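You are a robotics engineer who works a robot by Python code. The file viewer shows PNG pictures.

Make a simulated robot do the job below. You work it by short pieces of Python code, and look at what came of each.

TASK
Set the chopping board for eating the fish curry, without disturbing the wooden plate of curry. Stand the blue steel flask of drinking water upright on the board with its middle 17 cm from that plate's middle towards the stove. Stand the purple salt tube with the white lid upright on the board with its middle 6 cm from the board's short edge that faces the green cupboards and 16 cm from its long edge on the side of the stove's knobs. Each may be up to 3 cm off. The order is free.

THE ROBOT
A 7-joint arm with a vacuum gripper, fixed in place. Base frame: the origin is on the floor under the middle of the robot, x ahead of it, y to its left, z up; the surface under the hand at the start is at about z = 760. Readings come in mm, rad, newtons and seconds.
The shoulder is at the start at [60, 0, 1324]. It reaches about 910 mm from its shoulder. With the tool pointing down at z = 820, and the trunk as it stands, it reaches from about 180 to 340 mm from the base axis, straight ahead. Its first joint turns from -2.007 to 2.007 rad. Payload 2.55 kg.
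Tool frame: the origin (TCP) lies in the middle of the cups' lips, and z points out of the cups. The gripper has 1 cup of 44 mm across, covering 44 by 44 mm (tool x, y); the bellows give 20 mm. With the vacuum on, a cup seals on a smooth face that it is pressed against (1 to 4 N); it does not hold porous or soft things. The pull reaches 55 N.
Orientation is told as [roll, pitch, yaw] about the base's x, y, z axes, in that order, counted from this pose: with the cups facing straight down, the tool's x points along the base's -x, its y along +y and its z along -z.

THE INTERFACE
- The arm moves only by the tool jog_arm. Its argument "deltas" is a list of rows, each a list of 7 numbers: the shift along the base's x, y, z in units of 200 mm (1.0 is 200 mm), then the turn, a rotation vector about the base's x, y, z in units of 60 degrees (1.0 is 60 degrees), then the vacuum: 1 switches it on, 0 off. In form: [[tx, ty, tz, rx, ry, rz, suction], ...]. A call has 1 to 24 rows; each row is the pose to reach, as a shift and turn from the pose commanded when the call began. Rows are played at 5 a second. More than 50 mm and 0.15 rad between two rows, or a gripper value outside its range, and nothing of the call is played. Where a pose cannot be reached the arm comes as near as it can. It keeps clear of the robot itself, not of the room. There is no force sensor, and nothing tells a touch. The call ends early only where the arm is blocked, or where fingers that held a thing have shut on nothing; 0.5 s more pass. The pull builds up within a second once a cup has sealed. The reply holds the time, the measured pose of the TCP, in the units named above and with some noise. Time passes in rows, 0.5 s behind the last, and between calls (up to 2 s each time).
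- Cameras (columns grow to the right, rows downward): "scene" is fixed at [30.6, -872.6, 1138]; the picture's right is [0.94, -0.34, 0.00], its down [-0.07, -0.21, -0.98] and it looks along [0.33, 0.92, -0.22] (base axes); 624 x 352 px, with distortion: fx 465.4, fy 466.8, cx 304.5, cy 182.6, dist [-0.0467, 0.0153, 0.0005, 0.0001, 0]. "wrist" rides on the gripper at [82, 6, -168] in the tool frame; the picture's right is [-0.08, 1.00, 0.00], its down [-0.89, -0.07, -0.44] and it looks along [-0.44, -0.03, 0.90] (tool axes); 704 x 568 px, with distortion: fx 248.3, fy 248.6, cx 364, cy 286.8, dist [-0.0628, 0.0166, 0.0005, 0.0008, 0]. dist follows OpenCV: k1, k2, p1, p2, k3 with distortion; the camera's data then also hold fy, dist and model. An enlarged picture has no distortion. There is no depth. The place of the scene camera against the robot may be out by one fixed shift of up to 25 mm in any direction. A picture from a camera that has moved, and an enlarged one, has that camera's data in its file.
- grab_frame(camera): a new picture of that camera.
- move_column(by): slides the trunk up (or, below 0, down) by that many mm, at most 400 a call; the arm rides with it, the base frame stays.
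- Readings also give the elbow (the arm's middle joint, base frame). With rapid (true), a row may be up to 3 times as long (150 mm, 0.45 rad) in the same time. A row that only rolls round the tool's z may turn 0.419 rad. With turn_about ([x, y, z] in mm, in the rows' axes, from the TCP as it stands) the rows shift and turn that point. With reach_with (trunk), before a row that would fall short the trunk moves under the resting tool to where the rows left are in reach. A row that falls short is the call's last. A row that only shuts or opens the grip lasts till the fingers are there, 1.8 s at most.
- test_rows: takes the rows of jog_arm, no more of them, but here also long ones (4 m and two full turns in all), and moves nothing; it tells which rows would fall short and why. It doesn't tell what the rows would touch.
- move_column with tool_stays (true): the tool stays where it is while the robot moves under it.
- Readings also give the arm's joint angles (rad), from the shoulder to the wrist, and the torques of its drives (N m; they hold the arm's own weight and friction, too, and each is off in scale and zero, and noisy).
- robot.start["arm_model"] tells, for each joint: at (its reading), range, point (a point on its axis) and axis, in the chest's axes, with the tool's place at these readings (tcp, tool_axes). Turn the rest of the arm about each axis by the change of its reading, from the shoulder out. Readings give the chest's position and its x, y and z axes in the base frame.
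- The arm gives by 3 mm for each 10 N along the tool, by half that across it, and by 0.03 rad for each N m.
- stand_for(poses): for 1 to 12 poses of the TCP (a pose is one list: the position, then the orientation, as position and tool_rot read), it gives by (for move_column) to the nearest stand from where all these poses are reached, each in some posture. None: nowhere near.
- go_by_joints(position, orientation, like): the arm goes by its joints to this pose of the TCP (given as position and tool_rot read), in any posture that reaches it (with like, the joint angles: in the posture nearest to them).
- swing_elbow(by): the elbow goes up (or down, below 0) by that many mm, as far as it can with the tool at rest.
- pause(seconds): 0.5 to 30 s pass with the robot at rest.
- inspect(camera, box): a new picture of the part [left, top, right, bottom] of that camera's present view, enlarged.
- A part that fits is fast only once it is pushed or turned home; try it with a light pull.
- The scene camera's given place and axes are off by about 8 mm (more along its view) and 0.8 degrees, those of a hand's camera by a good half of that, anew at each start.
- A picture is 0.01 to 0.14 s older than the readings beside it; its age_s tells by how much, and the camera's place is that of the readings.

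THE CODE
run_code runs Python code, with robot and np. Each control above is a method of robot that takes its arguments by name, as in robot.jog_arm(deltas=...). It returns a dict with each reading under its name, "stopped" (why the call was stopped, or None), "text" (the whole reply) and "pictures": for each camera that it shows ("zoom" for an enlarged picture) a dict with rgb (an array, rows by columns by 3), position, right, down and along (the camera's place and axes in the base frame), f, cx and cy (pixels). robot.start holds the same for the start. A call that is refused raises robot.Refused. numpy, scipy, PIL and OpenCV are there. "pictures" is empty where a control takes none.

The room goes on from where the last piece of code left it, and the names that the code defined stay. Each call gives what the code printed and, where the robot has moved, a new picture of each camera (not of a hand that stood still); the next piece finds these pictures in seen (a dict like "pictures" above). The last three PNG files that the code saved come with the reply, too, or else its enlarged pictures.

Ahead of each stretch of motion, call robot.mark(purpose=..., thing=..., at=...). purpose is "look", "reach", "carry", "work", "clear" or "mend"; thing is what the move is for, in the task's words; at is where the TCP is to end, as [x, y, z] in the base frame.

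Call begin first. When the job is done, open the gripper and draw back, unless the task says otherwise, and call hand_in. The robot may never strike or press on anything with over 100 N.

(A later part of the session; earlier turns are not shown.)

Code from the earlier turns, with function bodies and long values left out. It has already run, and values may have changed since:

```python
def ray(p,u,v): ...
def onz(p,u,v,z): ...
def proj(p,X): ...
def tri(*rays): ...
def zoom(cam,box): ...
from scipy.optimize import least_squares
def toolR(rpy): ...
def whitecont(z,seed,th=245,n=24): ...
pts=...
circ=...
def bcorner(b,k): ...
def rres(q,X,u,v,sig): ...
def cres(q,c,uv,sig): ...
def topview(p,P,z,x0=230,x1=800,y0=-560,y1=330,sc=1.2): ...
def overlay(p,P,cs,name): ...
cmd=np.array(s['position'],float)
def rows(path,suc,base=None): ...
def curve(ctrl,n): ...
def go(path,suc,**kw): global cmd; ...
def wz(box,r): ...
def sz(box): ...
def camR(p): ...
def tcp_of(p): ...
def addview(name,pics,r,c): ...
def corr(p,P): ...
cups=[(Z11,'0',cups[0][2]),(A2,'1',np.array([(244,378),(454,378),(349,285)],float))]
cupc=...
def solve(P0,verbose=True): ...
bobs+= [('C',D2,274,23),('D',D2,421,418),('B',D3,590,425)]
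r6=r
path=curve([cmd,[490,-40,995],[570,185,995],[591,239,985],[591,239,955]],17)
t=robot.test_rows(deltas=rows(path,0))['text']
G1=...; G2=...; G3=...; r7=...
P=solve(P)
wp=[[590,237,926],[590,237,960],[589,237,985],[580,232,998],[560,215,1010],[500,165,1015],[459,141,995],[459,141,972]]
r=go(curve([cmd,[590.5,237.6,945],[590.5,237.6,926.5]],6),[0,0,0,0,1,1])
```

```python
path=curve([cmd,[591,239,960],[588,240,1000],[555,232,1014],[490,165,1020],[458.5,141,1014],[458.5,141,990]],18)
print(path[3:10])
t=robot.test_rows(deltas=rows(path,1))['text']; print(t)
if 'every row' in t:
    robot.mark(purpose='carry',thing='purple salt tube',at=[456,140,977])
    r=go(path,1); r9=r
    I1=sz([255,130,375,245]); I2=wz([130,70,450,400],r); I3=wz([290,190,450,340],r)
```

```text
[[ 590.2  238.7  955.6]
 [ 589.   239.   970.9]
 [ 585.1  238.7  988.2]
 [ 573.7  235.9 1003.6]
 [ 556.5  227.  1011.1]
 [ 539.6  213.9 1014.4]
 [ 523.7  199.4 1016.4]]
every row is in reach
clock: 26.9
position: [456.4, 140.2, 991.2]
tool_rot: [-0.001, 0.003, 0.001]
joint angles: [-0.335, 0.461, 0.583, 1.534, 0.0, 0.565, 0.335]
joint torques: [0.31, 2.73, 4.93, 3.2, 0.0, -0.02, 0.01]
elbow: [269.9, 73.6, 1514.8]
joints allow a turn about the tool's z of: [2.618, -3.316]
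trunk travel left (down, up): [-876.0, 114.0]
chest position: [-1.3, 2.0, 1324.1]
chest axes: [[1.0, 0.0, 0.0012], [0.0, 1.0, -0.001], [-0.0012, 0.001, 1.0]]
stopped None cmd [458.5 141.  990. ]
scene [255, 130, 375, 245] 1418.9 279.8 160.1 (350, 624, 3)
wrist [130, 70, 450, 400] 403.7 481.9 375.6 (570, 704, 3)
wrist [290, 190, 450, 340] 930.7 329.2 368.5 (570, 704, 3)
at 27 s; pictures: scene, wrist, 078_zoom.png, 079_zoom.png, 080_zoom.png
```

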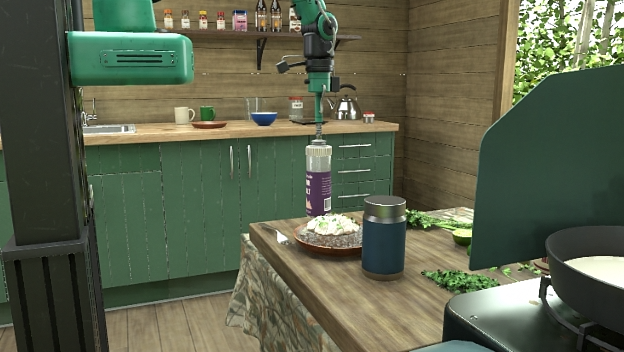

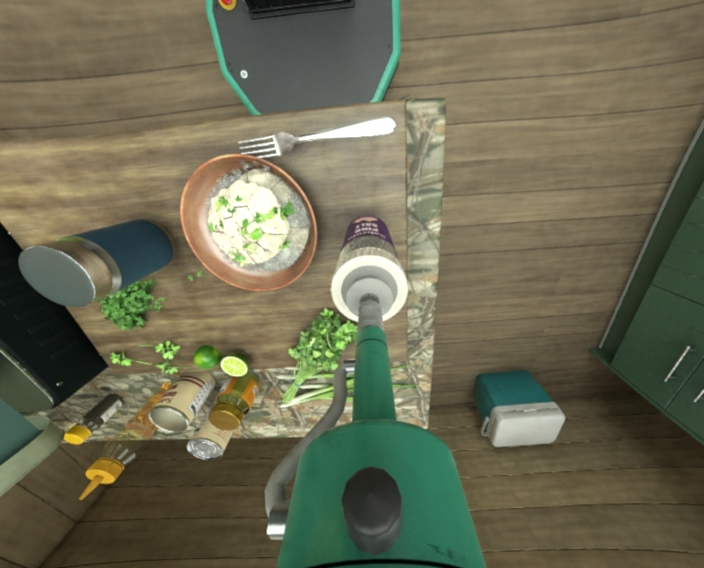

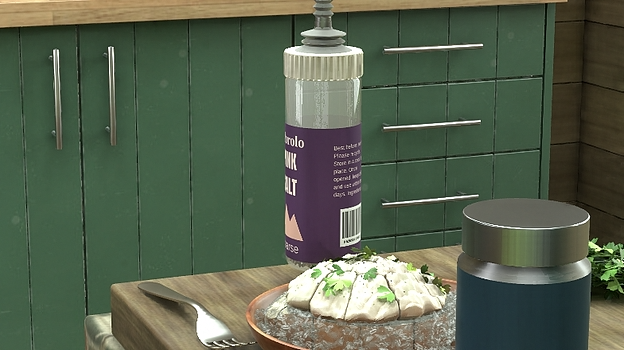

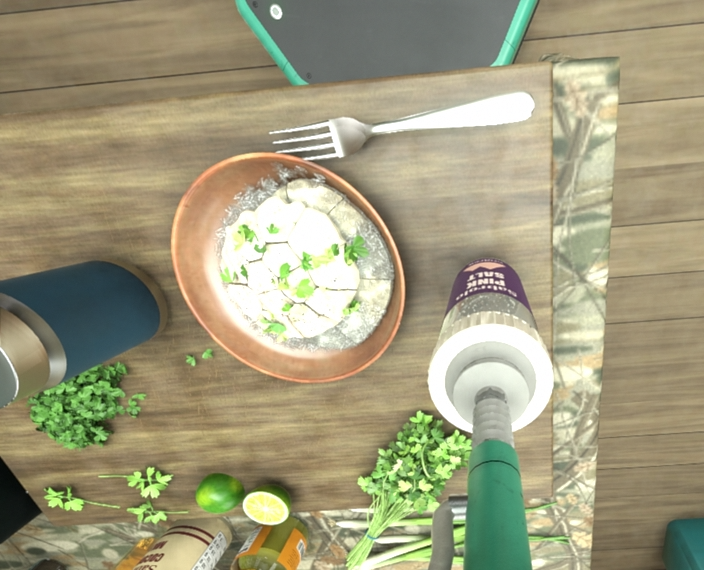

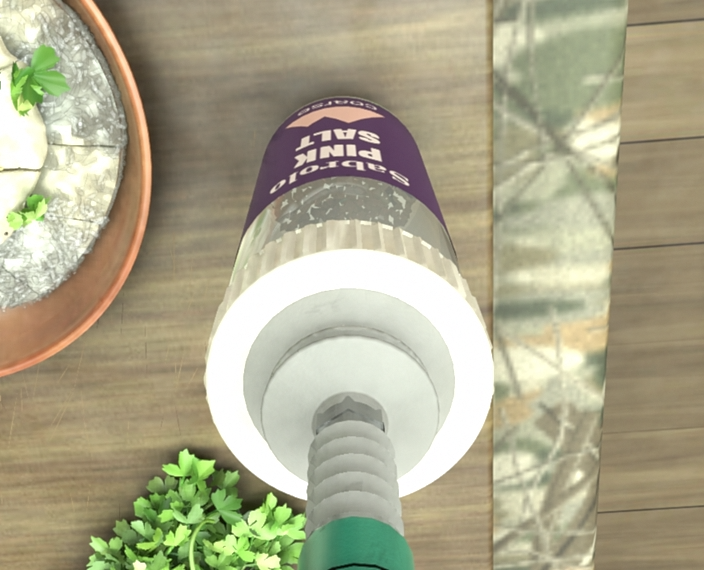

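```python
robot.mark(purpose='carry',thing='purple salt tube',at=[456,140,976])
r=go(curve([cmd,[458.5,141,972.5]],5),1); r10=r
J1=sz([255,130,375,245]); J3=wz([290,190,450,340],r)
```

```text
clock: 28.1
position: [457.7, 139.3, 975.7]
tool_rot: [-0.001, 0.003, 0.001]
joint angles: [-0.337, 0.501, 0.593, 1.511, 0.0, 0.539, 0.335]
joint torques: [0.82, 4.7, 6.19, 2.79, 0.08, -0.11, -0.14]
elbow: [278.7, 77.2, 1502.2]
joints allow a turn about the tool's z of: [2.618, -3.316]
trunk travel left (down, up): [-876.0, 114.0]
chest position: [-1.8, 1.9, 1324.2]
chest axes: [[1.0, 0.0, 0.0016], [0.0, 1.0, -0.0009], [-0.0016, 0.0009, 1.0]]
stopped None cmd [458.5 141.  972.5]
scene [255, 130, 375, 245] 1418.9 279.8 160.1 (350, 624, 3)
wrist [290, 190, 450, 340] 930.7 329.2 368.5 (570, 704, 3)
at 28 s; pictures: scene, wrist, 083_zoom.png, 084_zoom.png
```

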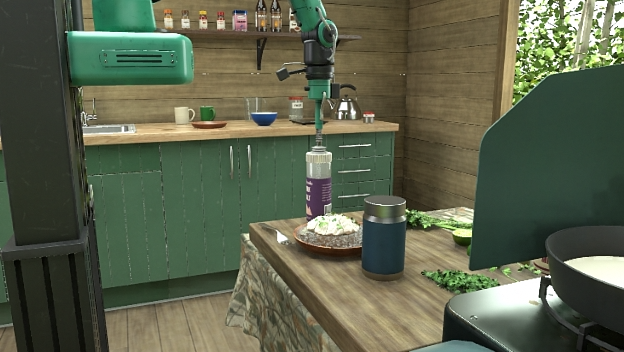

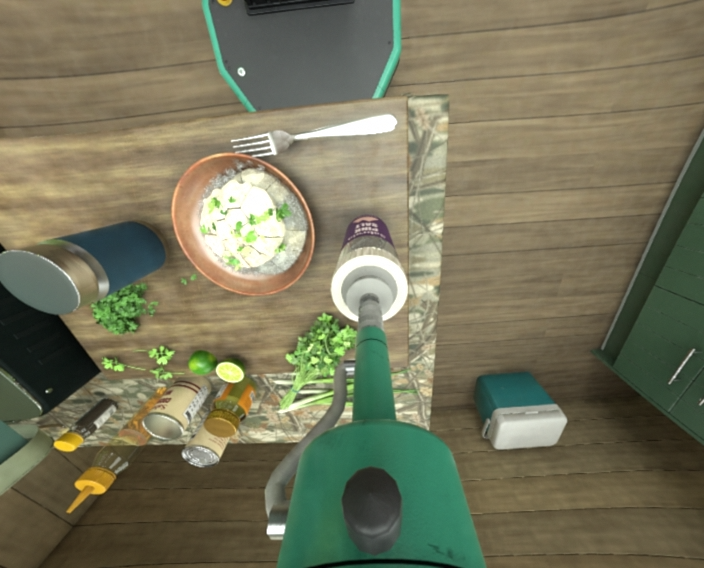

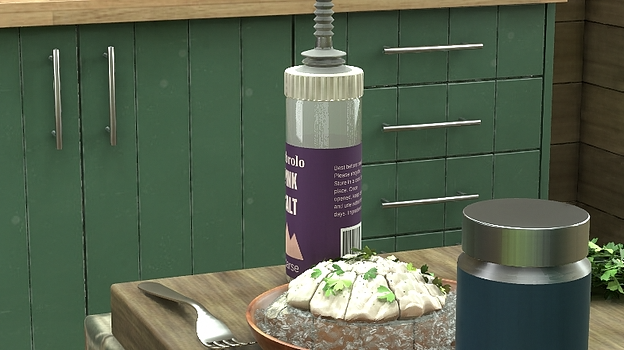

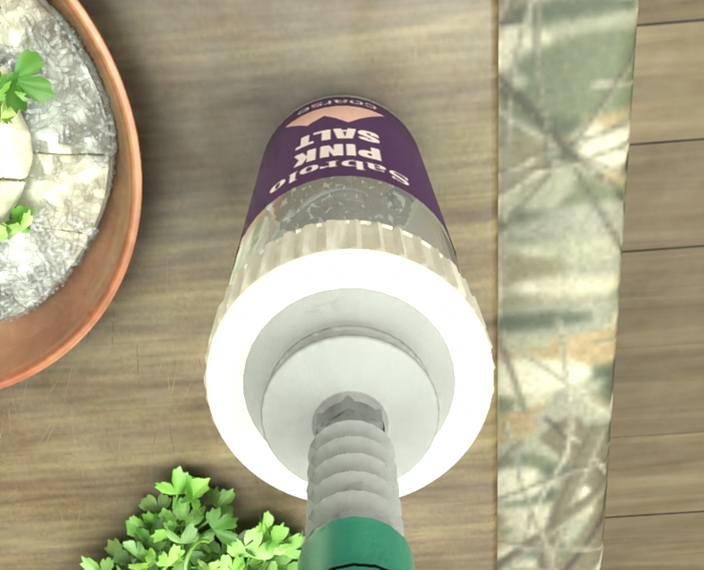

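```python
robot.mark(purpose='clear',thing='purple salt tube',at=[450,141,1085])
path=np.vstack([[[458.5,141,973.5],[458,141,974.5],[458,141,975.5],[458,141,977]],curve([[458,141,977],[458,141,1030],[450,141,1085]],7)])
r=go(path,0); r11=r
K1=sz([240,135,440,295]); K2=wz([60,70,450,370],r); K3=wz([300,160,440,290],r)
```

```text
clock: 31.3
position: [449.3, 139.1, 1088.5]
tool_rot: [-0.001, 0.003, 0.001]
joint angles: [-0.342, 0.239, 0.506, 1.644, 0.0, 0.754, 0.342]
joint torques: [0.09, -9.85, -11.13, -4.45, 0.04, 0.12, -0.02]
elbow: [218.9, 57.2, 1566.2]
joints allow a turn about the tool's z of: [2.618, -3.316]
trunk travel left (down, up): [-876.0, 114.0]
chest position: [0.8, 2.0, 1324.1]
chest axes: [[1.0, 0.0, -0.0006], [0.0, 1.0, -0.0016], [0.0006, 0.0016, 1.0]]
stopped None cmd [ 450.  141. 1085.]
scene [240, 135, 440, 295] 1016.0 233.7 104.0 (350, 624, 3)
wrist [60, 70, 450, 370] 421.9 551.1 404.8 (570, 704, 3)
wrist [300, 160, 440, 290] 1066.8 325.8 555.8 (570, 704, 3)
at 31 s; pictures: scene, wrist, 087_zoom.png, 088_zoom.png, 089_zoom.png
```

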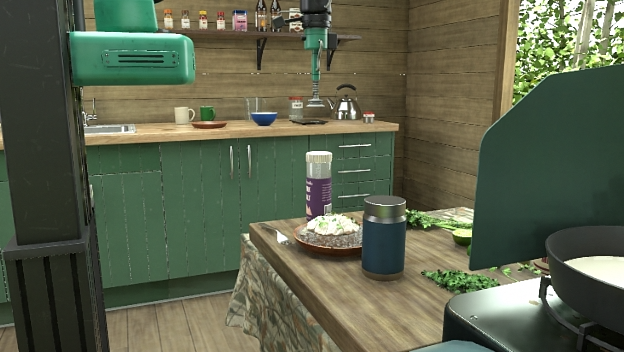

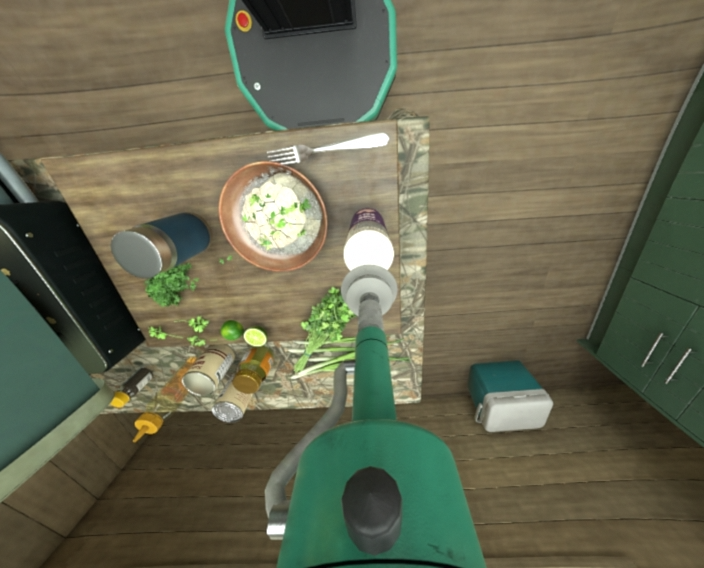

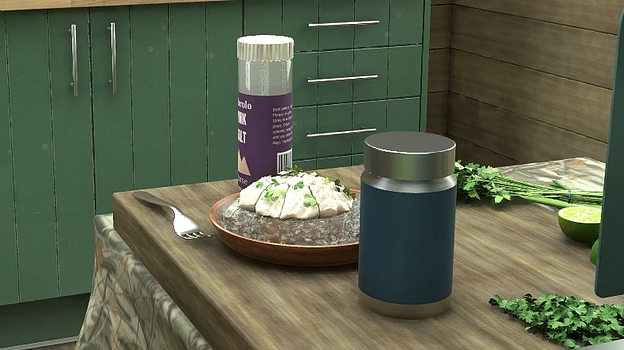

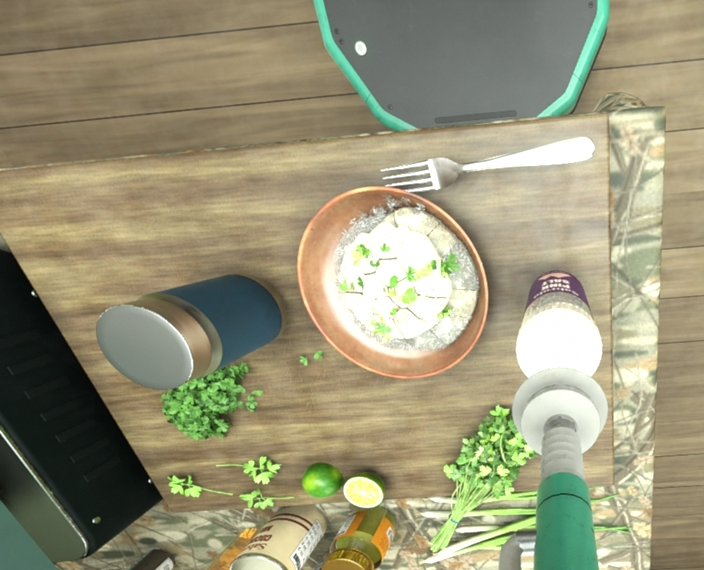

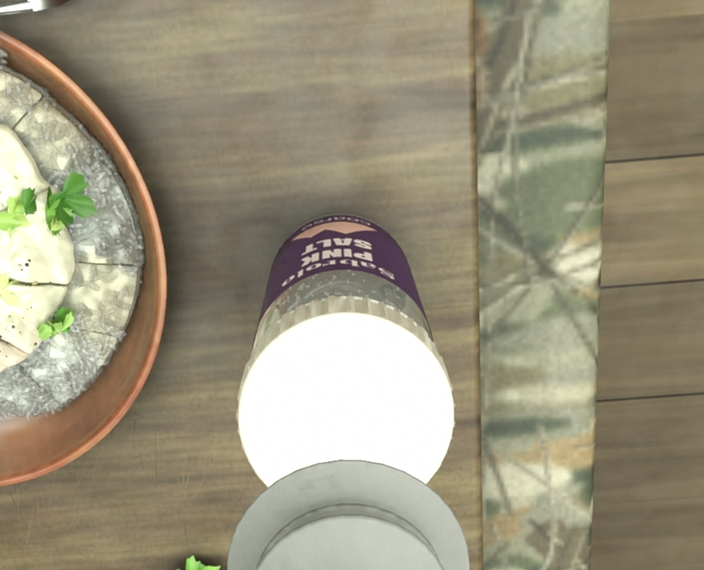

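```python
addview('11',[K2,K3],r11,cmd)
def fitc(obs,c0):
    f=lambda c:np.concatenate([cres(corr(p,P),c,np.array(uv,float),1) for p,uv in obs])
    return least_squares(f,np.array(c0,float),diff_step=1e-4).x
sa=fitc([(K3,[(239,415),(453,415),(346,312),(268,345),(424,345)]),(K1,[(237,39),(293,40),(265,35.5),(265,44)])],[457,140,977,30])
fl=fitc([(K2,[(97,327),(124,305),(193,361),(162,388)]),(K1,[(365,142),(456,143),(410,131.5),(410,153)])],[442,-192,941,35])
pl=fitc([(K2,[(298,268),(372,186),(489,296),(410,379)]),(K1,[(210,215),(305,247)])],[432,-22,830,95])
q=corr(K2,P); a=onz(q,609,112,803); b=onz(q,613,485,803); c=onz(q,0,170,803)
dl=lambda X,p0,p1:abs(np.cross((p1-p0)/np.linalg.norm(p1-p0),np.r_[X[:2],803]-p0)[2])
print('salt',sa,'to short',dl(sa,a,b),'to long',dl(sa,a,c))
print('flask',fl,'plate',pl,'was',P['plate'],'offset',fl[:2]-pl[:2],np.linalg.norm(fl[:2]-pl[:2]))
```

```text
salt [457.4 140.5 976.3  30.3] to short 58.71776956047922 to long 162.4525881493271
flask [ 442.9 -191.1  939.7   35.5] plate [433.5 -22.2 829.8  95.2] was [432.4 -22.4 830.1  94.9] offset [   9.4 -168.9] 169.15703256605272
at 31 s; pictures: none, as the robot has not moved
```

Request:
hand_in()

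```text
Handed in.
```

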